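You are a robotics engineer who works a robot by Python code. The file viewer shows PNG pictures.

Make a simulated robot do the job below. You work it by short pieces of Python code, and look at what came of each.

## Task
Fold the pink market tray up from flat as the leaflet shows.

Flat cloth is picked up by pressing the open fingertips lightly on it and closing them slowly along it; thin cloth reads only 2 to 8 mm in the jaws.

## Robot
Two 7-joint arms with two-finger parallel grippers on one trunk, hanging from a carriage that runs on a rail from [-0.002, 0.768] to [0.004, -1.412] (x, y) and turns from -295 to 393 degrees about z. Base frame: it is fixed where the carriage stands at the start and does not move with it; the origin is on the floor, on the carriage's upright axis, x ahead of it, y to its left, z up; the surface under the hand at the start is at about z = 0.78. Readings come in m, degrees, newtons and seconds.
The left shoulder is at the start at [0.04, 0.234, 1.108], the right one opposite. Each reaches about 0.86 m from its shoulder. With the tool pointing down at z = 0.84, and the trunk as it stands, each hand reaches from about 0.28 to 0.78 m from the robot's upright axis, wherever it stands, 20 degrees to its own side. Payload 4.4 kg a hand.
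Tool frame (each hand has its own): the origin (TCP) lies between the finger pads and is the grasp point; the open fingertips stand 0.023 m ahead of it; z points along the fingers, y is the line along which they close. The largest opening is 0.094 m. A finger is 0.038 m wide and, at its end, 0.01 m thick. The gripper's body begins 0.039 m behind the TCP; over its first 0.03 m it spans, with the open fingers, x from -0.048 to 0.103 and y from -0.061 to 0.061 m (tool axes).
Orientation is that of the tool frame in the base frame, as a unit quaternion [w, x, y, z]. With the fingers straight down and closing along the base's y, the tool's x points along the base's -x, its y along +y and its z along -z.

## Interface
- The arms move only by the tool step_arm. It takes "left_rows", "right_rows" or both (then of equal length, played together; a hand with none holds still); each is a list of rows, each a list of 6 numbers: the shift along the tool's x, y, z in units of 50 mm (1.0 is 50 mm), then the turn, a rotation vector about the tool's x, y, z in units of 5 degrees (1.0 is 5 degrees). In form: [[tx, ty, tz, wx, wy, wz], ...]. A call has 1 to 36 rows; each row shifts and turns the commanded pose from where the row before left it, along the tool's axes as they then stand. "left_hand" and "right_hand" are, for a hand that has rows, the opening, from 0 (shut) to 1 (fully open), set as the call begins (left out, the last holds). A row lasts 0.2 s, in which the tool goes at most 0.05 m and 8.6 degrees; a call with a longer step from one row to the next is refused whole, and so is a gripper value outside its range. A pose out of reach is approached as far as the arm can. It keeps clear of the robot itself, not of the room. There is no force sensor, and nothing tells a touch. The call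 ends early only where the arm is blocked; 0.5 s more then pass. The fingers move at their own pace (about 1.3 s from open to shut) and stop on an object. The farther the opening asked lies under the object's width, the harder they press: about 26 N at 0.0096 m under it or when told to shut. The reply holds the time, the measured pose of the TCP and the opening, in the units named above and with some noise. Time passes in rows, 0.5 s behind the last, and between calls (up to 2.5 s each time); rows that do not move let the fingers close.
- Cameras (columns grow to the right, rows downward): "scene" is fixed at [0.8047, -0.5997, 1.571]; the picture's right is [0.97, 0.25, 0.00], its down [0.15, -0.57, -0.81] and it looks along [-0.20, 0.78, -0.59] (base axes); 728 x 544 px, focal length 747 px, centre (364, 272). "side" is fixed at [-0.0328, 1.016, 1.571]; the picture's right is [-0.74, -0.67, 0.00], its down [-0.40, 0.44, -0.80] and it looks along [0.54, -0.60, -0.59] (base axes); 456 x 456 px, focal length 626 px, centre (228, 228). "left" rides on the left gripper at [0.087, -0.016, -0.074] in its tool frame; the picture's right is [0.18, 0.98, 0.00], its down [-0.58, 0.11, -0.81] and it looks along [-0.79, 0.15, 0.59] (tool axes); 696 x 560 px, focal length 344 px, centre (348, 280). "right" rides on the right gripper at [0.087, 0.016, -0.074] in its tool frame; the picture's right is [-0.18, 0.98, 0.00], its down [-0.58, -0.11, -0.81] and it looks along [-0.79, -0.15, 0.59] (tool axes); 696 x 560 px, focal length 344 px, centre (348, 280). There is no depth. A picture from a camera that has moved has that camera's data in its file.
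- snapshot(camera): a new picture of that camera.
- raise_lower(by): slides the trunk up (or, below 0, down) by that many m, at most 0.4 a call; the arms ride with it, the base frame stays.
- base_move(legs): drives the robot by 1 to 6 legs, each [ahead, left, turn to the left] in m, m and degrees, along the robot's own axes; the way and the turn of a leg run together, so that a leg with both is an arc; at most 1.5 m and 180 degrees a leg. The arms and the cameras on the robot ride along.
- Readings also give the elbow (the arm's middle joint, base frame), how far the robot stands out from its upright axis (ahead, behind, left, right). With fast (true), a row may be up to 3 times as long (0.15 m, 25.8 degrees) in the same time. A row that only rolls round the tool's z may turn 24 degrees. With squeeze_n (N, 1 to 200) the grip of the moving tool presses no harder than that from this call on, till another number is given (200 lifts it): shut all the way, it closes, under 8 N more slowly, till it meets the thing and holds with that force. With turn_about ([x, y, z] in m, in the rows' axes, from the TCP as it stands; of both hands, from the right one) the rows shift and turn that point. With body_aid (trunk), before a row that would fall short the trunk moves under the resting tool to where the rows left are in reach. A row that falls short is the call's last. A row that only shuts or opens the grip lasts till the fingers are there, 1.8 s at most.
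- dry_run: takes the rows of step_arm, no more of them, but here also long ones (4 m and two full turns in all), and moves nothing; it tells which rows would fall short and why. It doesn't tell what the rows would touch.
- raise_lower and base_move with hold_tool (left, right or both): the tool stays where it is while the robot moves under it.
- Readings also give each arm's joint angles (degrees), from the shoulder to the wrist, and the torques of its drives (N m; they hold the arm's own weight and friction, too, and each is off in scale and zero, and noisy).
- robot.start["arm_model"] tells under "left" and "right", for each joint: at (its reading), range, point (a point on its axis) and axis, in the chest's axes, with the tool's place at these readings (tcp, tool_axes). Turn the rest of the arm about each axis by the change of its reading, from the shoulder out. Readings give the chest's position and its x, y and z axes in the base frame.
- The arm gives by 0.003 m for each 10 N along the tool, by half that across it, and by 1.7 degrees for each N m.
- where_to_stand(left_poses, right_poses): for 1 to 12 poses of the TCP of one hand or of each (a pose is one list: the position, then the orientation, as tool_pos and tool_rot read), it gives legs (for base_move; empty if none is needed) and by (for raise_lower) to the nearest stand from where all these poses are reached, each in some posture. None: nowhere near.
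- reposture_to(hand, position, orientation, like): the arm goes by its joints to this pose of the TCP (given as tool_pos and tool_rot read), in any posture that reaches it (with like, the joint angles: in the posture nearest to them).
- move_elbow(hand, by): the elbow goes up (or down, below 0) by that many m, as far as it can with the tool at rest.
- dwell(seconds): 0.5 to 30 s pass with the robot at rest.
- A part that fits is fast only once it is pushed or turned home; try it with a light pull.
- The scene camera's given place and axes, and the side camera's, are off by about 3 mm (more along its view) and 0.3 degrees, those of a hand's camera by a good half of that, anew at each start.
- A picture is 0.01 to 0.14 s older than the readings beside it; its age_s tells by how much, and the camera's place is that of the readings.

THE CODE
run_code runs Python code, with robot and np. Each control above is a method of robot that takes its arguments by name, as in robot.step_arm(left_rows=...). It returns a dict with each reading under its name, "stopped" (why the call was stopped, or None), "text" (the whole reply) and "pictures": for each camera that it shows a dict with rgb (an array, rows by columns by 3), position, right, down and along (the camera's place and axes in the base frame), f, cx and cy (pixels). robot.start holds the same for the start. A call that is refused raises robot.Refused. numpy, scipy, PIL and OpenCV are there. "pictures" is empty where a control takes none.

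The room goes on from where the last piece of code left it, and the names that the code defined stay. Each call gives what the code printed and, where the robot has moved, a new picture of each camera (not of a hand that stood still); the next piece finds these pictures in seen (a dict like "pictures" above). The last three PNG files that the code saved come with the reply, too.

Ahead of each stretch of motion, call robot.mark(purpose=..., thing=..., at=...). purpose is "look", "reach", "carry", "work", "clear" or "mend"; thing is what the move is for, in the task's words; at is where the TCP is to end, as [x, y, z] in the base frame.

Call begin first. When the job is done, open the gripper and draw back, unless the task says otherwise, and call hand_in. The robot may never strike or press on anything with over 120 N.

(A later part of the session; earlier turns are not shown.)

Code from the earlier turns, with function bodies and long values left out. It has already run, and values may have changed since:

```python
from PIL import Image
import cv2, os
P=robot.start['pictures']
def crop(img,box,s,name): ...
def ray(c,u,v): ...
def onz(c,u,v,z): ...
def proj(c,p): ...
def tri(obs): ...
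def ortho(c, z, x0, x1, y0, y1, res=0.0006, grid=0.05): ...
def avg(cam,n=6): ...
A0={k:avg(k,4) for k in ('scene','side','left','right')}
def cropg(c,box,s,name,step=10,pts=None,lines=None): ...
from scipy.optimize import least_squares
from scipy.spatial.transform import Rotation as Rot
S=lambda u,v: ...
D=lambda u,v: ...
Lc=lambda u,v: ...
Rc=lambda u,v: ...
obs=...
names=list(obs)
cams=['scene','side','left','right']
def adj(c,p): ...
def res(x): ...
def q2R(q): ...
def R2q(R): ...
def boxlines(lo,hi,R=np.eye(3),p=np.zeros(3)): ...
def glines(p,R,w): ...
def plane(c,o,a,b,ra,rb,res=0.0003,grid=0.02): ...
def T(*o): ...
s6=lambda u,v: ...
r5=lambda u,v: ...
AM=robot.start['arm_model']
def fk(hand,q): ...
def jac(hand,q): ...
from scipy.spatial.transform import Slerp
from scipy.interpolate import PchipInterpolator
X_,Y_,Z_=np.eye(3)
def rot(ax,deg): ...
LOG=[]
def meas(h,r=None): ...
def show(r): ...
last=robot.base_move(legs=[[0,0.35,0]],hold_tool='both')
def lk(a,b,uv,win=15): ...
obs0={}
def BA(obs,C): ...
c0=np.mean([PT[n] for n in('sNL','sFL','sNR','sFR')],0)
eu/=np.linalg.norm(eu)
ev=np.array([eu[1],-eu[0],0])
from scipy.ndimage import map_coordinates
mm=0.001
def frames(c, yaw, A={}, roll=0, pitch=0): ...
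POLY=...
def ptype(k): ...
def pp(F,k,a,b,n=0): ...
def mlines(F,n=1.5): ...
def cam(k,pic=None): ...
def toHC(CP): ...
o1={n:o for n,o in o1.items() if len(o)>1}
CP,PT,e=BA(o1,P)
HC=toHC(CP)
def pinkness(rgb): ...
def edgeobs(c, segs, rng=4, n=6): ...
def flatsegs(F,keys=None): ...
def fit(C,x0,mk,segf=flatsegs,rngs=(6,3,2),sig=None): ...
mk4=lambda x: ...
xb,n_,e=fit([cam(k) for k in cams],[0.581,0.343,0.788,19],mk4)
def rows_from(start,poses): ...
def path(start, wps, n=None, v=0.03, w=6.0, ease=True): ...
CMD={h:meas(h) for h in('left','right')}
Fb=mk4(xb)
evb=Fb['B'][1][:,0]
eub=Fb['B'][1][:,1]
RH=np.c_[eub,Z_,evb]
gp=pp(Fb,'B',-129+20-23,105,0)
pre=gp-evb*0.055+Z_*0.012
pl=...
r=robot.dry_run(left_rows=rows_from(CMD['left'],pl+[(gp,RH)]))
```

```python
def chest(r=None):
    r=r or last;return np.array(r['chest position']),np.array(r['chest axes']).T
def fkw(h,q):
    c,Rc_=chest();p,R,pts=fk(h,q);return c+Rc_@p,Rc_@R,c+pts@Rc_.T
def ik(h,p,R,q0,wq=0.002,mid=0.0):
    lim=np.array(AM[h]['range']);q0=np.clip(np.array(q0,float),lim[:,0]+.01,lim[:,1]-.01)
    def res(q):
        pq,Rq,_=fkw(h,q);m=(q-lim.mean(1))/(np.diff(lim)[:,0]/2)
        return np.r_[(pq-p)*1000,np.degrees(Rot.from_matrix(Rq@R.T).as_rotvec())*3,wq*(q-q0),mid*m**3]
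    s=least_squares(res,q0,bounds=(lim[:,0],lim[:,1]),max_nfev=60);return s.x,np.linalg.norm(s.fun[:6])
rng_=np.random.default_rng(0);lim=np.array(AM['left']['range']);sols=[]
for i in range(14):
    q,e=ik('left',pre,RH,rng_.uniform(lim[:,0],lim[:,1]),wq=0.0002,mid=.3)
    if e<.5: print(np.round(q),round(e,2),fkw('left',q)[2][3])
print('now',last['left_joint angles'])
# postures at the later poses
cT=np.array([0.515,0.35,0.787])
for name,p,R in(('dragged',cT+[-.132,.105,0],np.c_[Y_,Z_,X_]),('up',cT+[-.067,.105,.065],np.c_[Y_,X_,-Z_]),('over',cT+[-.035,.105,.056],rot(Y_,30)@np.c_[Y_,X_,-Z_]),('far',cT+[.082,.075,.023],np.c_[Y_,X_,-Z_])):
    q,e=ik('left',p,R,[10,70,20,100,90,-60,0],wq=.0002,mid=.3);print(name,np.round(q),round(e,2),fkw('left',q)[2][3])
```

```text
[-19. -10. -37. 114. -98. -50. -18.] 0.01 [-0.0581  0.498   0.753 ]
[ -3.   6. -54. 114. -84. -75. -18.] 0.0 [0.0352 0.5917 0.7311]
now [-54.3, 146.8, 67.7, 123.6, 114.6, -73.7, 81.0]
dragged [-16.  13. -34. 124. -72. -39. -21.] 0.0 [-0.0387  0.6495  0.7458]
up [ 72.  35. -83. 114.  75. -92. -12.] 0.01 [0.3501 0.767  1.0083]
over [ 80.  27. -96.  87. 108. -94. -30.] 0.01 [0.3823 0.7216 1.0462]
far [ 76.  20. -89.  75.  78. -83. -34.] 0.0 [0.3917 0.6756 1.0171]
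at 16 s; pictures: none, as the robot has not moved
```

```python
def scan(h,p,R,q0,step=15):
    # sweep the elbow round the shoulder-wrist line, no joint limits
    c,Rc_=chest();S_=c+Rc_@np.array(AM[h]['point'][1]);W=p-R[:,2]*0.162;ax=(W-S_)/np.linalg.norm(W-S_)
    dn=-Z_+ax*ax[2];dn/=np.linalg.norm(dn);sd=np.cross(ax,dn)*(1 if h=='left' else -1)
    if sd[1]*(1 if h=='left' else -1)<0: sd=-sd
    q=np.array(q0,float);lim=np.array(AM[h]['range']);out=[]
    for a in range(120,-31,-step):
        d=dn*np.cos(np.radians(a))+sd*np.sin(np.radians(a))
        def res(q):
            pq,Rq,pts=fkw(h,q);e=pts[3]-S_;e-=ax*(e@ax);e/=np.linalg.norm(e)
            return np.r_[(pq-p)*100,Rot.from_matrix(Rq@R.T).as_rotvec()*10,(e-d)*3]
        q=least_squares(res,q).x;qq=(q+180)%360-180
        bad=[i+1 for i in range(7) if not lim[i,0]<qq[i]<lim[i,1]]
        print('  ',a,np.round(qq),'elbow',np.round(fkw(h,q)[2][3],2),'BAD' if bad else '',bad or '')
for name,p,R in(('pre',pre,RH),('grasp',gp,RH),('dragged',cT+[-.132,.105,0],np.c_[Y_,Z_,X_]),('45',cT+[-.067-.046,.105,.046],rot(Y_,45)@np.c_[Y_,Z_,X_]),('up',cT+[-.067,.105,.065],np.c_[Y_,X_,-Z_])):
    print(name);scan('left',p,R,[10,70,-20,110,60,-60,0],20)
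```

```text
pre
   120 [  81.  -10. -143.  114.   26. -137.   70.] elbow [0.4  0.49 1.02] BAD [6]
   100 [  70.    1. -132.  114.   -3. -141.   43.] elbow [0.38 0.56 0.96] BAD [6]
   80 [  57.   10. -118.  114.  -32. -135.   18.] elbow [0.35 0.62 0.89] BAD [6]
   60 [  42.   16. -102.  114.  -52. -123.    1.] elbow [0.28 0.65 0.83] BAD [6]
   40 [  26.   17.  -85.  114.  -66. -108.  -10.] elbow [0.2  0.66 0.78]  
   20 [ 10.  13. -69. 114. -76. -91. -16.] elbow [0.12 0.63 0.74]  
   0 [ -4.   5. -54. 114. -85. -74. -19.] elbow [0.03 0.59 0.73]  
   -20 [-16.  -5. -42. 114. -94. -56. -19.] elbow [-0.04  0.53  0.74]  
grasp
   120 [  80.   -3. -141.  110.   14. -130.   60.] elbow [0.4  0.54 1.02] BAD [6]
   100 [  69.    8. -128.  110.  -11. -131.   37.] elbow [0.38 0.61 0.95] BAD [6]
   80 [  56.   16. -112.  110.  -34. -124.   17.] elbow [0.34 0.65 0.89] BAD [6]
   60 [  40.   19.  -94.  110.  -51. -112.    2.] elbow [0.27 0.67 0.83]  
   40 [ 24.  18. -76. 110. -63. -98.  -7.] elbow [0.2  0.67 0.78]  
   20 [  9.  12. -59. 110. -73. -82. -14.] elbow [0.12 0.63 0.74]  
   0 [ -3.   3. -45. 110. -82. -65. -17.] elbow [0.04 0.58 0.73]  
   -20 [-12.  -9. -32. 110. -92. -48. -18.] elbow [-0.01  0.5   0.74]  
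dragged
   120 [  76.   13. -147.  124.  -22. -127.   45.] elbow [0.39 0.64 0.99] BAD [6]
   100 [  65.   25. -131.  124.  -40. -117.   26.] elbow [0.35 0.72 0.94] BAD [6]
   80 [  49.   34. -112.  124.  -52. -104.   13.] elbow [0.28 0.76 0.88]  
   60 [ 29.  37. -89. 124. -61. -88.   2.] elbow [0.19 0.78 0.83]  
   40 [  9.  33. -66. 124. -67. -71.  -6.] elbow [0.11 0.76 0.78]  
   20 [ -6.  24. -47. 124. -71. -54. -13.] elbow [0.02 0.71 0.76]  
   0 [-18.  12. -32. 124. -72. -36. -22.] elbow [-0.05  0.64  0.75]  
   -20 [-25.  -3. -20. 124. -67. -19. -36.] elbow [-0.09  0.55  0.76]  
45
   120 [  98.   23. -134.  137.   25.  -85.   42.] elbow [0.39 0.7  1.13]  
   100 [  82.   33. -116.  137.   20.  -93.   25.] elbow [0.37 0.76 1.05]  
   80 [ 62.  37. -95. 137.  14. -98.   6.] elbow [0.32 0.78 0.95]  
   60 [  40.   35.  -72.  137.    6. -102.  -14.] elbow [0.26 0.77 0.87]  
   40 [  22.   27.  -52.  137.   -3. -102.  -33.] elbow [0.19 0.73 0.79]  
   20 [   9.   15.  -38.  137.  -11. -100.  -53.] elbow [0.12 0.66 0.75]  
   0 [  0.   0. -26. 137. -19. -95. -72.] elbow [0.07 0.57 0.73]  
   -20 [ -6. -16. -17. 137. -24. -88. -90.] elbow [0.03 0.47 0.75]  
up
   120 [ 106.   27. -127.  114.   93.  -58.   -8.] elbow [0.38 0.72 1.19]  
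   100 [  90.   34. -106.  114.   84.  -76.   -9.] elbow [0.37 0.76 1.1 ]  
   80 [ 71.  35. -83. 114.  75. -93. -12.] elbow [0.35 0.77 1.01]  
   60 [  54.   30.  -61.  114.   64. -109.  -19.] elbow [0.32 0.74 0.92]  
   40 [  40.   20.  -42.  114.   50. -124.  -29.] elbow [0.29 0.69 0.85] BAD [6]
   20 [  31.    7.  -28.  114.   29. -136.  -47.] elbow [0.26 0.61 0.8 ] BAD [6]
   0 [  25.   -7.  -15.  114.    0. -140.  -73.] elbow [0.22 0.52 0.78] BAD [6]
   -20 [  23.  -23.   -3.  114.  -29. -136.  -99.] elbow [0.2  0.43 0.8 ] BAD [6]
at 16 s; pictures: none, as the robot has not moved
```

```python
q0=np.array(last['left_joint angles'])
pre=gp-evb*0.055+Z_*0.010+np.array([.004,-.003,0])
q1,e=ik('left',pre,RH,[22,16,-81,114,-68,-104,-11]);print(q1,e)
import itertools
GP=np.array(list(itertools.product([-.019,.019],[-.061,.061],[.023]))+list(itertools.product([-.048,.103],[-.061,.061],[-.039,-.09])))
for s in np.linspace(0,1,11):
    p,R,pts=fkw('left',q0+(q1-q0)*s);G=p+GP@R.T
    print(round(s,1),p,'z axis',np.round(R[:,2],2),'elbow',np.round(pts[3],2),'minz',G[:,2].min().round(3),'maxx',G[:,0].max().round(3))
```

```text
[  22.1512   15.6132  -80.911   113.4272  -67.887  -103.8887  -10.9115] 8.380440956930404e-07
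0.0 [0.3911 0.4513 1.0485] z axis [ 0. -0. -1.] elbow [0.31 0.76 1.29] minz 1.025 maxx 0.439
0.1 [0.4584 0.5917 1.0444] z axis [ 0.23  0.17 -0.96] elbow [0.25 0.83 1.28] minz 1.008 maxx 0.501
0.2 [0.4731 0.7354 1.0294] z axis [ 0.32  0.37 -0.87] elbow [0.19 0.89 1.25] minz 0.982 maxx 0.516
0.3 [0.4483 0.8523 0.9884] z axis [ 0.31  0.54 -0.78] elbow [0.13 0.93 1.2 ] minz 0.933 maxx 0.494
0.4 [0.4081 0.9212 0.9203] z axis [ 0.26  0.65 -0.71] elbow [0.08 0.95 1.12] minz 0.86 maxx 0.454
0.5 [0.3755 0.9324 0.8368] z axis [ 0.24  0.72 -0.65] elbow [0.05 0.95 1.04] minz 0.773 maxx 0.416
0.6 [0.3642 0.8866 0.7574] z axis [ 0.29  0.74 -0.61] elbow [0.05 0.92 0.95] minz 0.694 maxx 0.406
0.7 [0.3745 0.7918 0.7029] z axis [ 0.42  0.72 -0.55] elbow [0.06 0.88 0.88] minz 0.639 maxx 0.417
0.8 [0.394  0.662  0.6897] z axis [ 0.61  0.65 -0.45] elbow [0.1  0.81 0.82] minz 0.624 maxx 0.442
0.9 [0.4017 0.5164 0.7243] z axis [ 0.82  0.51 -0.27] elbow [0.14 0.73 0.78] minz 0.659 maxx 0.445
1.0 [0.3757 0.3786 0.7987] z axis [ 0.95  0.32 -0.  ] elbow [0.18 0.65 0.77] minz 0.738 maxx 0.404
at 16 s; pictures: none, as the robot has not moved
```

```python
from scipy.optimize import minimize
qp=q1.copy()
_m=AM['left'];_P=np.array(_m['point']);_A=np.array(_m['axis']);_A/=np.linalg.norm(_A,axis=1)[:,None]
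def fkv(h,Q):
    m=AM[h];Pn=np.array(m['point']);Ax=np.array(m['axis']);Ax/=np.linalg.norm(Ax,axis=1)[:,None]
    n=len(Q);R=np.tile(np.eye(3),(n,1,1));t=np.zeros((n,3));pts=[]
    for i in range(7):
        pts.append(R@Pn[i]+t);Ri=Rot.from_rotvec(np.radians(Q[:,i]-m['at'][i])[:,None]*Ax[i]).as_matrix()
        t=t+np.einsum('nij,nj->ni',R,Pn[i]-Ri@Pn[i]);R=R@Ri
    c,Rc_=chest();return c+(R@np.array(m['tcp'])+t)@Rc_.T,Rc_@R@np.array(m['tool_axes']).T,c+np.stack(pts,1)@Rc_.T
def evalq(q):
    s=np.linspace(0,1,15)[:,None];p,R,pts=fkv('left',q0+(q-q0)*s)
    d=p[-1]-p[0];t=np.clip((p-p[0])@d/(d@d),0,1);dev=np.linalg.norm(p-p[0]-t[:,None]*d,axis=1).max()
    L=np.linalg.norm(np.diff(p,axis=0),axis=1).sum()+np.linalg.norm(p[-1]-pre)
    ang=np.degrees(Rot.from_matrix(R[-1]@RH.T).magnitude())
    return dev,L,ang,p,R,pts
def cost(q):
    dev,L,ang,p,R,pts=evalq(q);zmin=min(p[0,2],p[-1,2])
    return L+ang*.002+np.abs(q-qp).sum()*.0006+50*max(0,dev-.17)+50*max(0,zmin-.035-p[:,2].min())+20*max(0,.93-p[:,2].min())+20*max(0,p[:,0].max()-.5)+20*max(0,.25-pts[:,5,0].min())
lim=np.array(AM['left']['range']);b=[(l+8,h-8) for l,h in lim];b[1]=(0,72);b[3]=(20,136);best=[]
for i in range(8):
    qs=np.array([rng_.uniform(20,90),60,rng_.uniform(-90,-30),125,rng_.uniform(0,90),-90,rng_.uniform(-20,40)])
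    s=minimize(cost,qs,method='Powell',bounds=b,options=dict(maxfev=2500));dev,L,ang,p,R,pts=evalq(s.x);best.append((s.fun,s.x))
    print(round(s.fun,3),np.round(s.x),'dev',round(dev,3),'L',round(L,2),'ang',round(ang),p[-1],'z',np.round(R[-1][:,2],2),'elb',np.round(pts[-1,3],2))
```

```text
1.009 [  -7.   66.  -24.  136.  107.   24. -136.] dev 0.071 L 0.55 ang 52 [0.4092 0.5999 0.9355] z [ 0.85 -0.5   0.18] elb [0.05 0.92 0.94]
1.016 [-17.  72.   3. 136.  90.  -5. -83.] dev 0.047 L 0.56 ang 69 [0.4113 0.623  0.9804] z [ 0.71 -0.7  -0.04] elb [0.04 0.94 0.99]
1.089 [ 28.  72. -41. 136.  54. -28. -11.] dev 0.17 L 0.73 ang 80 [0.4342 0.566  0.9486] z [ 0.63 -0.68 -0.38] elb [0.13 0.93 1.  ]
1.699 [ 97.  72. -81. 113.  65.  53. -51.] dev 0.17 L 1.21 ang 108 [0.4395 0.635  1.3396] z [ 0.02 -0.62  0.79] elb [0.18 0.93 1.13]
1.024 [  20.   68.  -58.  136.  110.   45. -144.] dev 0.11 L 0.59 ang 47 [0.4169 0.575  0.93  ] z [ 0.89 -0.4   0.24] elb [0.11 0.92 0.96]
2.325 [ 43.  72. -45. 102.  26.  38. -11.] dev 0.148 L 1.08 ang 85 [0.5418 0.6955 1.0971] z [ 0.5  -0.76  0.42] elb [0.15 0.93 1.02]
1.008 [ -13.   72.  -12.  136.  105.   12. -119.] dev 0.052 L 0.54 ang 61 [0.4092 0.6134 0.9544] z [ 0.78 -0.63  0.07] elb [0.04 0.93 0.98]
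2.48 [ 45.  72. -49. 104.  15.  34. -11.] dev 0.175 L 1.06 ang 81 [0.5377 0.6689 1.0657] z [ 0.5  -0.82  0.28] elb [0.15 0.93 1.02]
at 16 s; pictures: none, as the robot has not moved
```

```python
def seg(qa,qb):
    s=np.linspace(0,1,13)[:,None];p,R,pts=fkv('left',qa+(qb-qa)*s)
    d=p[-1]-p[0];t=np.clip((p-p[0])@d/(d@d),0,1);dev=np.linalg.norm(p-p[0]-t[:,None]*d,axis=1).max()
    L=np.linalg.norm(np.diff(p,axis=0),axis=1).sum();Rr=Rot.from_matrix(R);A=np.degrees((Rr[:-1].inv()*Rr[1:]).magnitude()).sum()
    G=p[:,None]+np.einsum('nij,kj->nki',R,GP);clear=np.maximum(0.452-G[...,0],G[...,2]-0.79).min()
    sink=min(p[0,2],p[-1,2])-p[:,2].min()
    return dev,L,A,clear,sink,p,R,pts
def cost(q):
    c=0
    for k,(a,b_) in enumerate(((q0,q),(q,qp))):
        dev,L,A,clear,sink,p,R,pts=seg(a,b_)
        c+=L+A*.002+np.abs(a-b_).max()*.0005+30*max(0,dev-.15)+30*max(0,sink-.02)+30*max(0,.046-clear)+20*max(0,p[:,0].max()-.48)+20*max(0,.21-pts[:,5,0].min())
    return c
b=[(l+8,h-8) for l,h in lim];b[1]=(0,78);b[3]=(20,137);b[5]=(-107,-20);best=[]
for i in range(6):
    qs=np.array([rng_.uniform(0,40),65,rng_.uniform(-60,-10),130,rng_.uniform(0,70),-35,rng_.uniform(-20,20)])
    s=minimize(cost,qs,method='Powell',bounds=b,options=dict(maxfev=2000));s=minimize(cost,s.x,method='Nelder-Mead',bounds=b,options=dict(maxfev=1200));best.append((s.fun,s.x))
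    a1=seg(q0,s.x);a2=seg(s.x,qp)
    print(round(s.fun,3),np.round(s.x),np.round(a1[:5],3),np.round(a2[:5],3),a1[5][-1],np.round(a1[6][-1][:,2],2))
qm=min(best,key=lambda a:a[0])[1]
for a in(seg(q0,qm),seg(qm,qp)):
    for p,R,pts in list(zip(*a[5:]))[::2]: print(p,np.round(R[:,2],2),np.round(R[:,0],2),'wrist',np.round(pts[5],2),'elb',np.round(pts[3],2))
```

```text
3.086 [ 21.  69. -30. 137.  59. -21. -10.] [  0.15    0.435 104.776   0.089   0.006] [  0.121   0.383 100.25    0.008   0.04 ] [0.4305 0.552  0.988 ] [ 0.62 -0.76 -0.19]
3.313 [-34.  76. -12. 137.   2. -73.  25.] [ 0.151  0.585 66.068  0.052  0.   ] [ 0.085  0.466 57.637  0.033  0.069] [0.2994 0.7773 0.7554] [ 0.55  0.36 -0.76]
3.149 [ 28.  76. -40. 137.  56. -20.   0.] [ 0.15   0.449 98.383  0.094  0.   ] [ 0.124  0.381 97.969  0.007  0.042] [0.4265 0.5712 0.9681] [ 0.62 -0.72 -0.31]
2.661 [ -1.  28.   7. 137.  66. -47. -47.] [  0.15    0.483 110.549   0.07    0.02 ] [  0.091   0.357 109.097   0.012   0.028] [0.4351 0.5785 0.9791] [ 0.76 -0.65 -0.01]
2.949 [  4.  54. -14. 137.  46. -20.  -8.] [  0.149   0.448 107.47    0.073   0.014] [  0.106   0.361 102.672   0.009   0.037] [0.4357 0.5542 0.9809] [ 0.73 -0.69  0.01]
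2.244 [   2.   42.  -19.  137.  -61. -107. -164.] [  0.15    0.657 208.998   0.089   0.002] [  0.051   0.434 143.98    0.038   0.   ] [0.3733 0.7634 0.96  ] [0.4  0.91 0.12]
[0.3911 0.4513 1.0485] [ 0. -0. -1.] [-1.  0. -0.] wrist [0.39 0.45 1.21] elb [0.31 0.76 1.29]
[0.466  0.619  1.0619] [ 0.39  0.23 -0.89] [-0.83  0.52 -0.22] wrist [0.4  0.58 1.21] elb [0.23 0.85 1.28]
[0.4722 0.7712 1.0666] [ 0.56  0.5  -0.66] [-0.57  0.81  0.12] wrist [0.38 0.69 1.17] elb [0.15 0.92 1.22]
[0.4409 0.8686 1.0429] [ 0.59  0.69 -0.42] [-0.34  0.68  0.65] wrist [0.35 0.76 1.11] elb [0.08 0.95 1.13]
[0.4076 0.8941 1.0001] [ 0.55  0.81 -0.2 ] [-0.03  0.26  0.96] wrist [0.32 0.76 1.03] elb [0.05 0.95 1.02]
[0.3881 0.852  0.9648] [ 0.49  0.87 -0.02] [ 0.31 -0.16  0.94] wrist [0.31 0.71 0.97] elb [0.05 0.9  0.91]
[0.3733 0.7634 0.96  ] [0.4  0.91 0.12] [ 0.61 -0.37  0.7 ] wrist [0.31 0.62 0.94] elb [0.08 0.82 0.82]
[0.3733 0.7634 0.96  ] [0.4  0.91 0.12] [ 0.61 -0.37  0.7 ] wrist [0.31 0.62 0.94] elb [0.08 0.82 0.82]
[0.395  0.7118 0.917 ] [0.5  0.86 0.06] [ 0.32 -0.25  0.91] wrist [0.31 0.57 0.91] elb [0.1 0.8 0.8]
[0.4095 0.651  0.8804] [0.6  0.8  0.01] [ 0.02 -0.03  1.  ] wrist [0.31 0.52 0.88] elb [0.11 0.77 0.79]
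[0.4154 0.5839 0.8509] [ 0.7   0.71 -0.02] [-0.24  0.27  0.93] wrist [0.3  0.47 0.85] elb [0.13 0.74 0.78]
[0.4118 0.5138 0.8282] [ 0.8   0.6  -0.03] [-0.4   0.57  0.72] wrist [0.28 0.42 0.83] elb [0.15 0.71 0.77]
[0.3984 0.4443 0.8114] [ 0.88  0.47 -0.03] [-0.42  0.82  0.39] wrist [0.26 0.37 0.82] elb [0.17 0.68 0.77]
[0.3757 0.3786 0.7987] [ 0.95  0.32 -0.  ] [-0.32  0.95  0.  ] wrist [0.22 0.33 0.8 ] elb [0.18 0.65 0.77]
at 16 s; pictures: none, as the robot has not moved
```

```python
def cost(q):
    dev,L,A,clear,sink,p,R,pts=seg(q0,q)
    L2=np.linalg.norm(p[-1]-pre);A2=np.degrees(Rot.from_matrix(R[-1]@RH.T).magnitude())
    return L+L2+(A+A2)*.002+30*max(0,dev-.18)+30*max(0,sink-.03)+30*max(0,.08-clear)+20*max(0,p[:,0].max()-.49)+20*max(0,.22-pts[:,5,0].min())+20*max(0,.88-p[-1,2])
b=[(l+8,h-8) for l,h in lim];b[0]=(-20,90);b[1]=(0,75);b[3]=(20,137);b[4]=(-90,10);b[5]=(-105,-20);best=[]
for i in range(8):
    qs=np.array([rng_.uniform(0,40),rng_.uniform(30,70),rng_.uniform(-60,-10),130,rng_.uniform(-30,10),-35,rng_.uniform(-40,20)])
    s=minimize(cost,qs,method='Powell',bounds=b,options=dict(maxfev=2000));s=minimize(cost,s.x,method='Nelder-Mead',bounds=b,options=dict(maxfev=1500));best.append((s.fun,s.x))
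    a1=seg(q0,s.x)
    print(round(s.fun,3),np.round(s.x),np.round(a1[:5],3),a1[5][-1],np.round(a1[6][-1][:,2],2),np.round(a1[6][-1][:,0],2))
qm=min(best,key=lambda a:a[0])[1]
for p,R,pts in list(zip(*seg(q0,qm)[5:]))[::2]: print(p,np.round(R[:,2],2),np.round(R[:,0],2),'wrist',np.round(pts[5],2),'elb',np.round(pts[3],2))
def sim(h,q,poses,every=2):
    for i,(p,R) in enumerate(poses):
        q,e=ik(h,p,R,q,wq=.01,mid=.1)
        if i%every==0 or i==len(poses)-1: print(i,np.round(q),round(e,2),np.round(fkw(h,q)[2][3],2))
    return q
pm,Rm,_=fkw('left',qm);sim('left',qm,path((pm,Rm),[(pre,RH)],v=.035,w=7))
```

```text
1.056 [-15.  71.   3. 137.   8. -22.  22.] [  0.075   0.37  104.406   0.08    0.   ] [0.4443 0.6671 0.9838] [ 0.91 -0.41 -0.1 ] [ 0.18  0.61 -0.77]
1.033 [-20.  75.   6. 137.  10. -24.   6.] [  0.079   0.361 110.095   0.08    0.   ] [0.4401 0.6752 0.9689] [ 0.9  -0.39 -0.19] [ 0.23  0.8  -0.55]
1.029 [-20.  75.  -1. 137.  10. -20.  17.] [  0.103   0.389 101.45    0.08    0.   ] [0.4216 0.6546 0.9284] [ 0.85 -0.46 -0.26] [ 0.14  0.67 -0.73]
1.034 [-20.  75.   6. 137.  10. -23.   6.] [  0.079   0.36  110.392   0.08    0.   ] [0.4399 0.6752 0.9691] [ 0.9  -0.39 -0.19] [ 0.23  0.8  -0.55]
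1.033 [-20.  75.   6. 137.  10. -21.   6.] [  0.08    0.358 111.571   0.08    0.   ] [0.4377 0.67   0.9703] [ 0.89 -0.42 -0.18] [ 0.26  0.79 -0.56]
1.21 [  15.   53.  -14.  137.   10. -105.   -4.] [ 0.133  0.578 70.476  0.08   0.   ] [0.4399 0.7437 0.935 ] [ 0.64  0.49 -0.59] [-0.73  0.62 -0.27]
1.481 [ -0.  63. -21. 135.  10. -26.  18.] [ 0.163  0.509 99.742  0.068  0.   ] [0.4393 0.5972 0.9079] [ 0.84 -0.5  -0.2 ] [ 0.1   0.51 -0.85]
1.056 [-11.  74.  -1. 137.   9. -25.  28.] [ 0.074  0.375 99.929  0.08   0.   ] [0.4495 0.6649 0.9826] [ 0.91 -0.39 -0.15] [ 0.11  0.57 -0.82]
[0.3911 0.4513 1.0485] [ 0. -0. -1.] [-1.  0. -0.] wrist [0.39 0.45 1.21] elb [0.31 0.76 1.29]
[0.4483 0.5336 1.0407] [ 0.27 -0.06 -0.96] [-0.96  0.06 -0.28] wrist [0.4  0.54 1.2 ] elb [0.26 0.83 1.28]
[0.4766 0.6133 1.0311] [ 0.5  -0.09 -0.86] [-0.85  0.17 -0.5 ] wrist [0.4  0.63 1.17] elb [0.21 0.88 1.25]
[0.4803 0.6741 1.0124] [ 0.66 -0.13 -0.74] [-0.68  0.32 -0.66] wrist [0.37 0.69 1.13] elb [0.15 0.92 1.21]
[0.4678 0.704  0.9842] [ 0.78 -0.2  -0.6 ] [-0.46  0.47 -0.75] wrist [0.34 0.74 1.08] elb [0.1  0.95 1.15]
[0.4468 0.6971 0.9528] [ 0.84 -0.32 -0.44] [-0.18  0.6  -0.78] wrist [0.31 0.75 1.02] elb [0.06 0.95 1.08]
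[0.4216 0.6546 0.9284] [ 0.85 -0.46 -0.26] [ 0.14  0.67 -0.73] wrist [0.28 0.73 0.97] elb [0.04 0.94 1.  ]
0 [-15.  72.  -6. 139.   8. -25.  14.] 0.0 [0.04 0.93 0.98]
2 [ -4.  56. -22. 144.  -5. -48.   1.] 0.0 [0.06 0.88 0.88]
4 [ -1.  38. -35. 143. -26. -62. -11.] 0.0 [0.06 0.8  0.8 ]
6 [ -1.  24. -46. 135. -50. -69. -18.] 0.0 [0.05 0.71 0.75]
8 [ -1.  13. -54. 123. -71. -74. -19.] 0.0 [0.05 0.64 0.74]
10 [ -0.   7. -57. 113. -82. -78. -18.] 0.0 [0.06 0.6  0.73]
at 16 s; pictures: none, as the robot has not moved
```

```python
def go(L=None,R=None,lh=None,rh=None,verbose=True,**kw):
    global last
    n=max(len(L or []),len(R or []));args=dict(kw)
    for h,pl,g in(('left',L,lh),('right',R,rh)):
        if pl:
            pl=list(pl)+[pl[-1]]*(n-len(pl));args[h+'_rows']=rows_from(CMD[h],pl)
            if g is not None: args[h+'_hand']=float(g)
    r=robot.step_arm(**args);last=r;LOG.append(r)
    for h,pl in(('left',L),('right',R)):
        if pl: CMD[h]=(np.array(pl[-1][0]),pl[-1][1])
    if verbose: show(r)
    extra=[l for l in r['text'].split('\n') if not any(l.startswith(k) for k in('time','left_','right_','trunk','robot x','stands','chest'))]
    if extra: print('TEXT',extra)
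    return r
qm=np.array([-18,73,-2,135,8,-24,15.]);a1=seg(q0,qm);print(np.round(a1[:5],3))
pm,Rm,_=fkw('left',qm)
robot.mark(purpose='reach',thing='near long wall of the pink market tray',at=[float(a) for a in gp])
last=robot.reposture_to(hand='left',position=[float(a) for a in pm],orientation=R2q(Rm),like=[float(a) for a in qm])
CMD['left']=(pm,Rm);show(last)
if last['stopped'] is None and last['left_joint angles'][1]<88 and last['left_joint angles'][5]<0:
    CMD['left']=meas('left')
    pre=gp-evb*0.045+Z_*0.012+np.array([.004,-.003,0])
    Rw=Slerp([0,1],Rot.from_matrix([CMD['left'][1],RH]))(0.45).as_matrix()
    pl=path(CMD['left'],[(np.array([0.425,0.50,0.875]),Rw),(pre,RH)],v=.035,w=7)
    r=go(L=pl,lh=0.55)
```

```text
[  0.106   0.414 100.275   0.069   0.   ]
t 19.8 stopped None
left [0.4363 0.6746 0.9202] err mm [ 0.8  0.6 -0.3] rot err [-0.1 -0.   0.2] w 0.0941 q [-18.2, 72.7, -1.8, 135.0, 8.2, -24.1, 14.6] elbow [0.0343, 0.9391, 0.9912]
    tau [3.58, 15.12, 9.8, 4.96, -0.22, 0.7, -0.08]
right [0.5127 0.0588 1.081 ] err mm [0.3 0.5 0. ] rot err [-0.  -0.1  0. ] w 0.0939 q [96.1, 51.0, -76.3, 100.7, -82.5, 107.3, -128.6] elbow [0.292, -0.1574, 1.1429]
    tau [17.89, -0.57, 7.89, 1.39, 0.05, 0.01, 0.05]
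t 22.7 stopped None
left [0.3834 0.3824 0.8014] err mm [-1.8  0.6  0.7] rot err [ 0.2 -0.  -0.1] w 0.0521 q [3.6, 9.4, -60.1, 113.6, -79.4, -81.8, -17.5] elbow [0.0802, 0.6153, 0.7342]
    tau [3.26, -3.12, 3.43, 8.84, -0.8, 0.52, -0.19]
right [0.5125 0.0587 1.081 ] err mm [0.1 0.4 0. ] rot err [-0.  -0.1  0. ] w 0.0939 q [96.2, 51.0, -76.3, 100.7, -82.5, 107.3, -128.6] elbow [0.292, -0.1574, 1.1429]
    tau [17.21, -0.04, 7.92, 0.96, 0.05, -0.06, -0.03]
TEXT ["left joints allow a turn about the tool's z of: [160.0, -190.0]"]
at 23 s; pictures: scene, left, side
```

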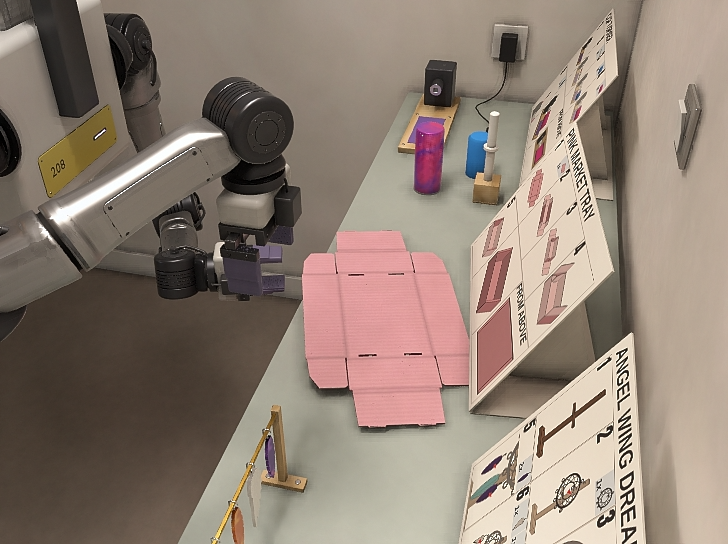

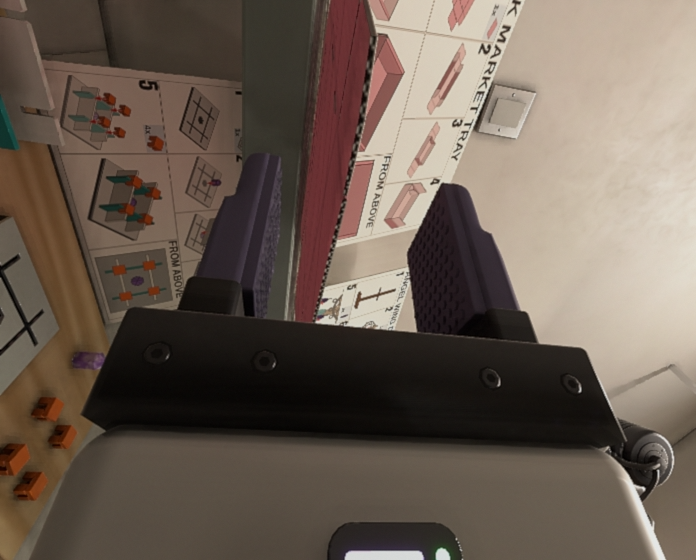

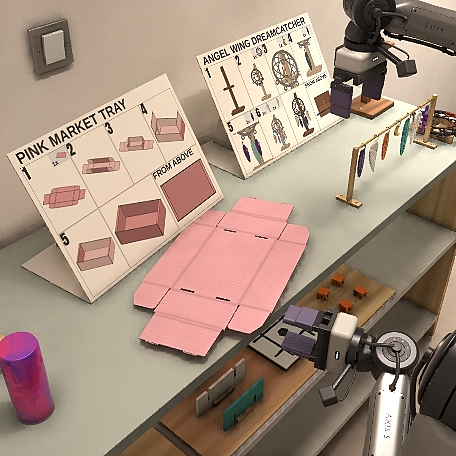

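```python
mk6=lambda x:frames(x[:3],x[3],roll=x[4],pitch=x[5])
x,n_,e=fit([cam('scene'),cam('side')],[0.596,0.331,0.789,20],mk4,rngs=(9,5,3,2));print(x,n_,e)
xb6,n_,e=fit([cam('scene'),cam('side')],np.r_[x,0,0],mk6,rngs=(3,2));print(xb6,n_,e)
Fb=mk6(xb6)
for nm,a in(('wNL',('N',62,104)),('wNR',('N',62,-104)),('eNL',('NL',38,58)),('iNL',('iL',61,-61)),('wFR',('F',62,-104))): print(nm,pp(Fb,*a))
cropg(cam('scene'),(280,200,500,440),4,'a.png',lines=mlines(Fb))
cropg(cam('side'),(120,185,330,375),5,'b.png',lines=mlines(Fb))
TL=[[np.array([.4525,0.0,z]),np.array([.4525,.5,z])] for z in(.78,)]
cropg(cam('left'),(220,0,440,330),3.5,'c.png',20,lines=[[pp(Fb,'N',62,-104),pp(Fb,'N',62,104),pp(Fb,'NL',38,58)]]+TL)
CS=cam('scene');CD=cam('side')
print('leaflet now',onz(CS,470,412,.787),onz(CD,90,303,.787),' start',onz(CS,440+53/4,110+1160/4,.787),onz(CD,92,313.6,.787))
```

```text
[ 0.5976  0.3266  0.7922 19.5679] [83, 85] 0.9618411237379174
[ 0.5978  0.3267  0.7925 19.695   3.0699  1.1368] [92, 88] 0.2167348411182357
wNL [0.4416 0.3812 0.8015]
wNR [0.5115 0.1854 0.7974]
eNL [0.4325 0.4188 0.802 ]
iNL [0.4604 0.5308 0.8005]
wFR [0.7541 0.2722 0.7836]
leaflet now [0.7656 0.1496 0.787 ] [0.7123 0.5693 0.787 ]  start [0.739  0.1669 0.787 ] [0.6878 0.5839 0.787 ]
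at 23 s; pictures: a.png, b.png, c.png
```

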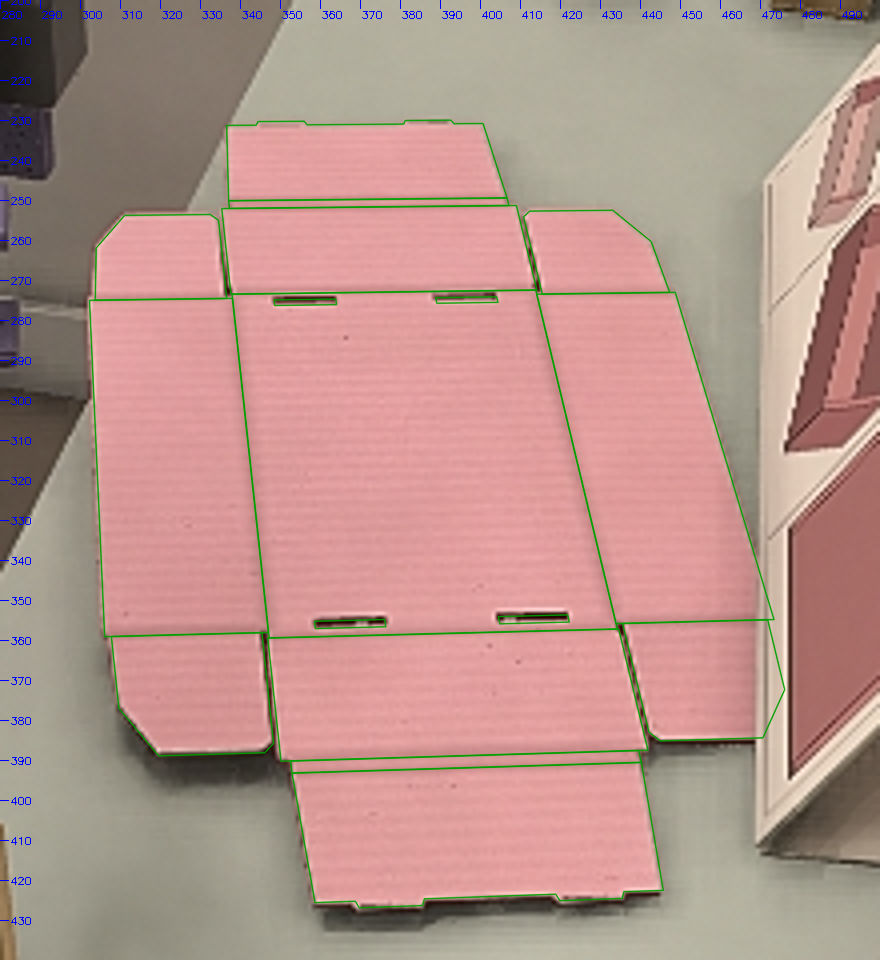

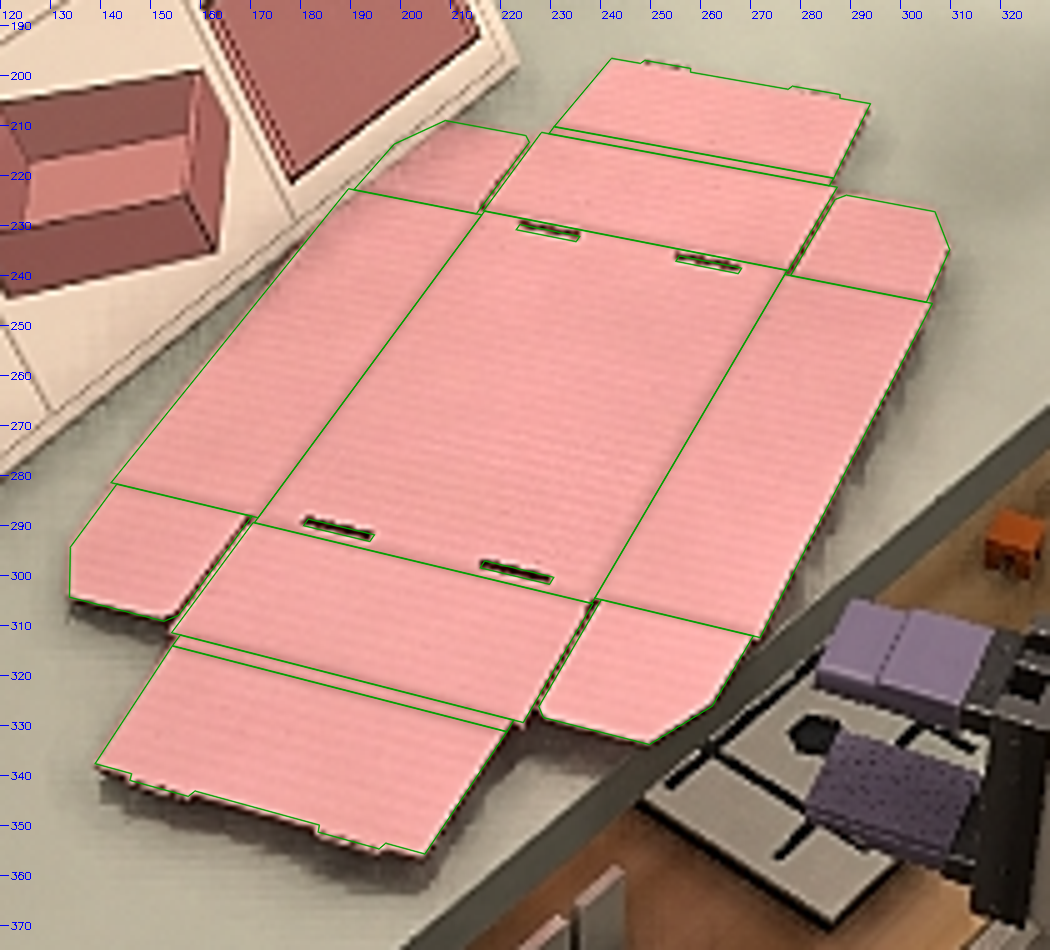

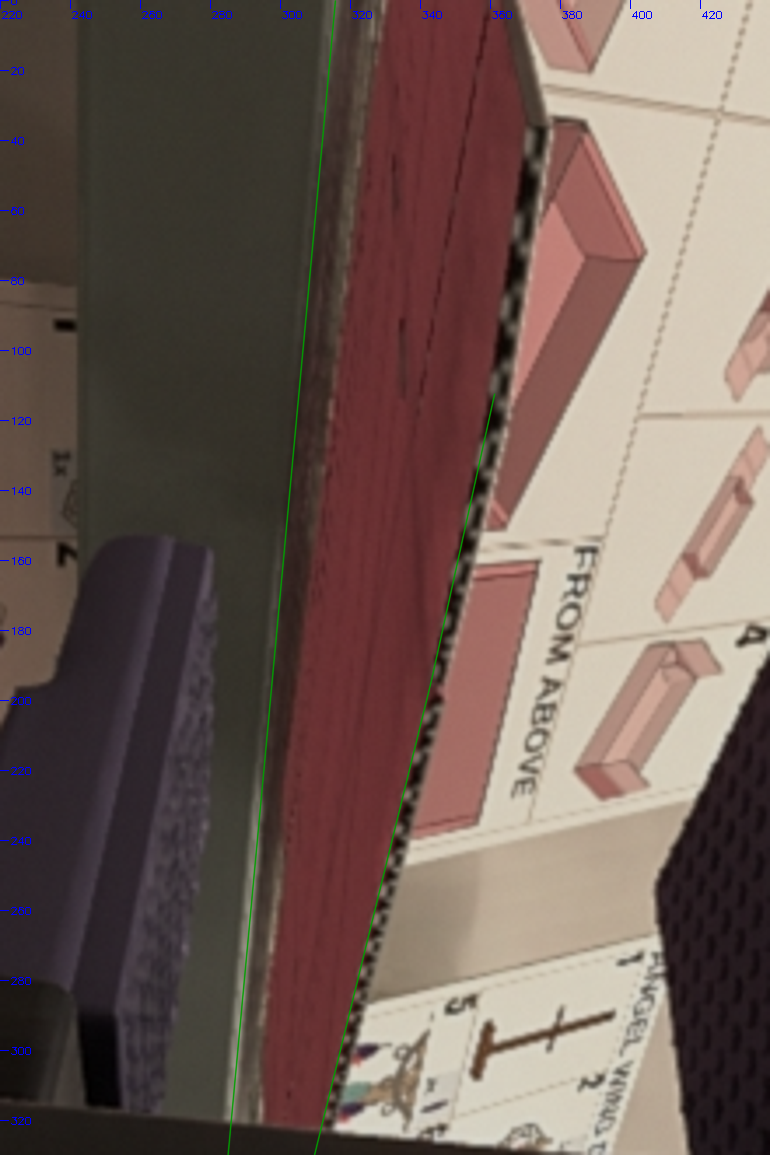

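```python
Fp=frames([0.603,0.3215,0.79],20.0);evb=Fp['B'][1][:,0];eub=Fp['B'][1][:,1];RH=np.c_[eub,Z_,evb]
gp=pp(Fp,'B',-129+25-23,105,0);gp[2]=0.808
robot.mark(purpose='reach',thing='near long wall of the pink market tray',at=[float(a) for a in gp])
mid=gp-evb*0.04
go(L=path(CMD['left'],[(mid,RH,.02),(gp,RH,.014)]),lh=0.30)
if last['stopped'] is None:
    go(L=[CMD['left']],lh=0,squeeze_n=20)
    G1=last
    if 0.0008<last['left_gripper_width']<0.006:
        tgt=gp+np.array([-.042,.020,-.003])
        robot.mark(purpose='carry',thing='pink market tray blank, out from under the leaflet',at=[float(a) for a in tgt])
        go(L=path(CMD['left'],[(tgt,RH)],v=.008))
```

```text
t 24.6 stopped None
left [0.4464 0.3768 0.8098] err mm [-1.3  0.1  1.8] rot err [ 0.  -0.  -0.4] w 0.0282 q [10.1, 6.2, -55.8, 107.1, -74.3, -79.3, -17.8] elbow [0.121, 0.5969, 0.7399]
    tau [6.91, -4.89, 4.13, 8.98, -1.08, 0.61, -0.15]
right [0.5125 0.0587 1.0809] err mm [ 0.1  0.4 -0.1] rot err [0. 0. 0.] w 0.0939 q [96.2, 51.0, -76.3, 100.7, -82.5, 107.3, -128.6] elbow [0.292, -0.1574, 1.1429]
    tau [17.53, -0.22, 7.83, 1.22, 0.03, 0.04, 0.06]
TEXT ["left joints allow a turn about the tool's z of: [170.0, -190.0]"]
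t 26.3 stopped None
left [0.4467 0.3768 0.8081] err mm [-1.   0.1  0.1] rot err [ 0.1  0.1 -0.4] w 0.0029 q [10.1, 6.0, -55.8, 106.8, -74.3, -79.3, -17.8] elbow [0.1214, 0.5929, 0.7407]
    tau [7.63, -5.1, 4.26, 9.48, -1.03, 0.63, -0.03]
right [0.5123 0.0587 1.0808] err mm [-0.1  0.4 -0.2] rot err [0. 0. 0.] w 0.0939 q [96.2, 51.0, -76.3, 100.7, -82.5, 107.3, -128.6] elbow [0.292, -0.1574, 1.1429]
    tau [17.84, -0.82, 7.72, 1.56, 0.06, 0.01, -0.02]
TEXT ["left joints allow a turn about the tool's z of: [170.0, -190.0]"]
t 28.3 stopped None
left [0.4037 0.3953 0.8055] err mm [-2.  -1.4  0.5] rot err [-0.  -0.2 -0.5] w 0.0029 q [5.4, 10.2, -57.8, 113.3, -76.9, -81.2, -17.4] elbow [0.0912, 0.62, 0.7382]
    tau [4.65, -2.9, 3.66, 9.1, -1.07, 0.46, -0.04]
right [0.5123 0.0586 1.0808] err mm [-0.1  0.3 -0.2] rot err [0. 0. 0.] w 0.0939 q [96.1, 51.0, -76.3, 100.7, -82.5, 107.3, -128.6] elbow [0.292, -0.1574, 1.1429]
    tau [17.71, -0.21, 7.74, 1.43, 0.03, 0.0, 0.01]
TEXT ["left joints allow a turn about the tool's z of: [170.0, -190.0]"]
at 28 s; pictures: scene, left, side
```

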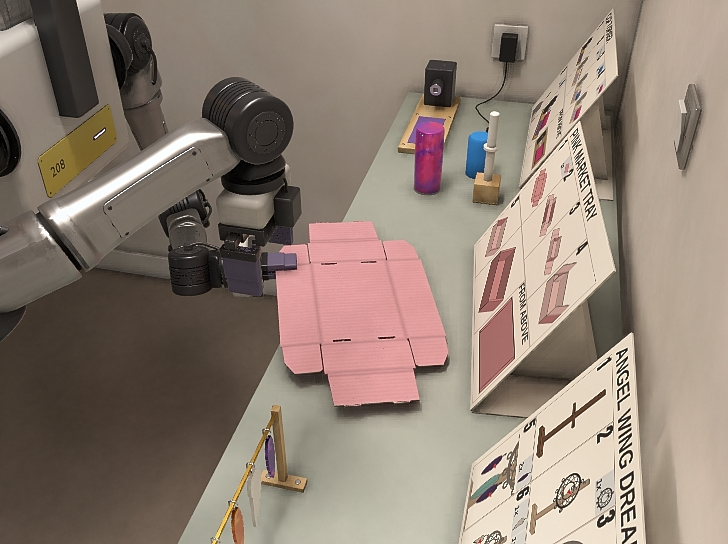

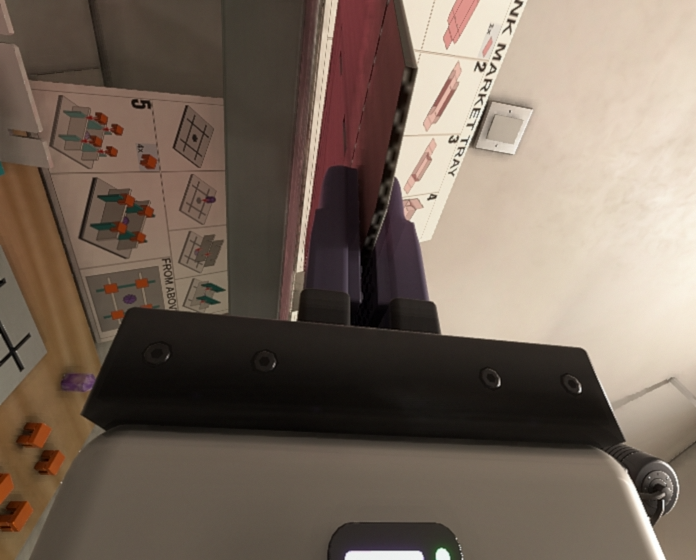

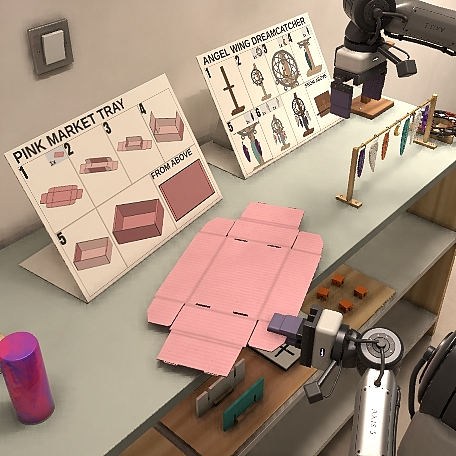

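```python
mk7=lambda x:frames(x[:3],x[3],{'N':x[6]},roll=x[4],pitch=x[5])
x,n_,e=fit([cam('scene'),cam('side')],[0.556,0.341,0.797,19.5,3,0],mk6,rngs=(8,5,3,2));print(x,n_,e)
x7,n_,e=fit([cam('scene'),cam('side')],np.r_[x,0],mk7,rngs=(3,2));print(x7,n_,e)
Fb=mk7(x7);p,R=meas('left')
print('TCP in N frame',Fb['N'][1].T@(p-Fb['N'][0])*1000,'\n',Fb['N'][1].T@R)
for nm,a in(('wNL',('N',62,104)),('wNR',('N',62,-104)),('wFL',('F',62,104)),('wFR',('F',62,-104)),('iFR',('iR',61,61))): print(nm,pp(Fb,*a))
def fingers(h,r=None):
    r=r or last;p,R=meas(h,r);w=r[h+'_gripper_width']
    return boxlines([-.019,w/2,-.03],[.019,w/2+.01,.023],R,p)+boxlines([-.019,-w/2-.01,-.03],[.019,-w/2,.023],R,p)
cropg(cam('scene'),(250,200,500,440),4,'a.png',lines=mlines(Fb)+fingers('left'))
cropg(cam('side'),(130,190,350,385),5,'b.png',lines=mlines(Fb)+fingers('left'))
cropg(cam('left'),(270,0,450,340),3.5,'c.png',20,lines=[[pp(Fb,'N',62,-104),pp(Fb,'N',62,104),pp(Fb,'NL',38,58),pp(Fb,'NL',62.5,44.5)]]+fingers('left'))
print('leaflet now',onz(CS,472,411.5,.787),onz(CD,87,302,.787))
```

```text
[ 0.5484  0.3414  0.8006 21.9308  1.8763  0.0272] [94, 81] 0.24109114748904126
[ 0.5485  0.3413  0.8009 21.9185  2.1574  0.0334 -2.0039] [92, 82] 0.25142766015904144
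TCP in N frame [ 47.2735 104.1465   1.8576] 
 [[-0.0419  0.0054 -0.9991]
 [ 0.9991  0.0022 -0.0419]
 [-0.002   1.      0.0055]]
wNL [0.3901 0.3897 0.8037]
wNR [0.4677 0.1967 0.8036]
wFL [0.6293 0.4859 0.7961]
wFR [0.7069 0.293  0.796 ]
iFR [0.6941 0.1428 0.7985]
leaflet now [0.7682 0.1513 0.787 ] [0.7185 0.5713 0.787 ]
at 28 s; pictures: a.png, b.png, c.png
```

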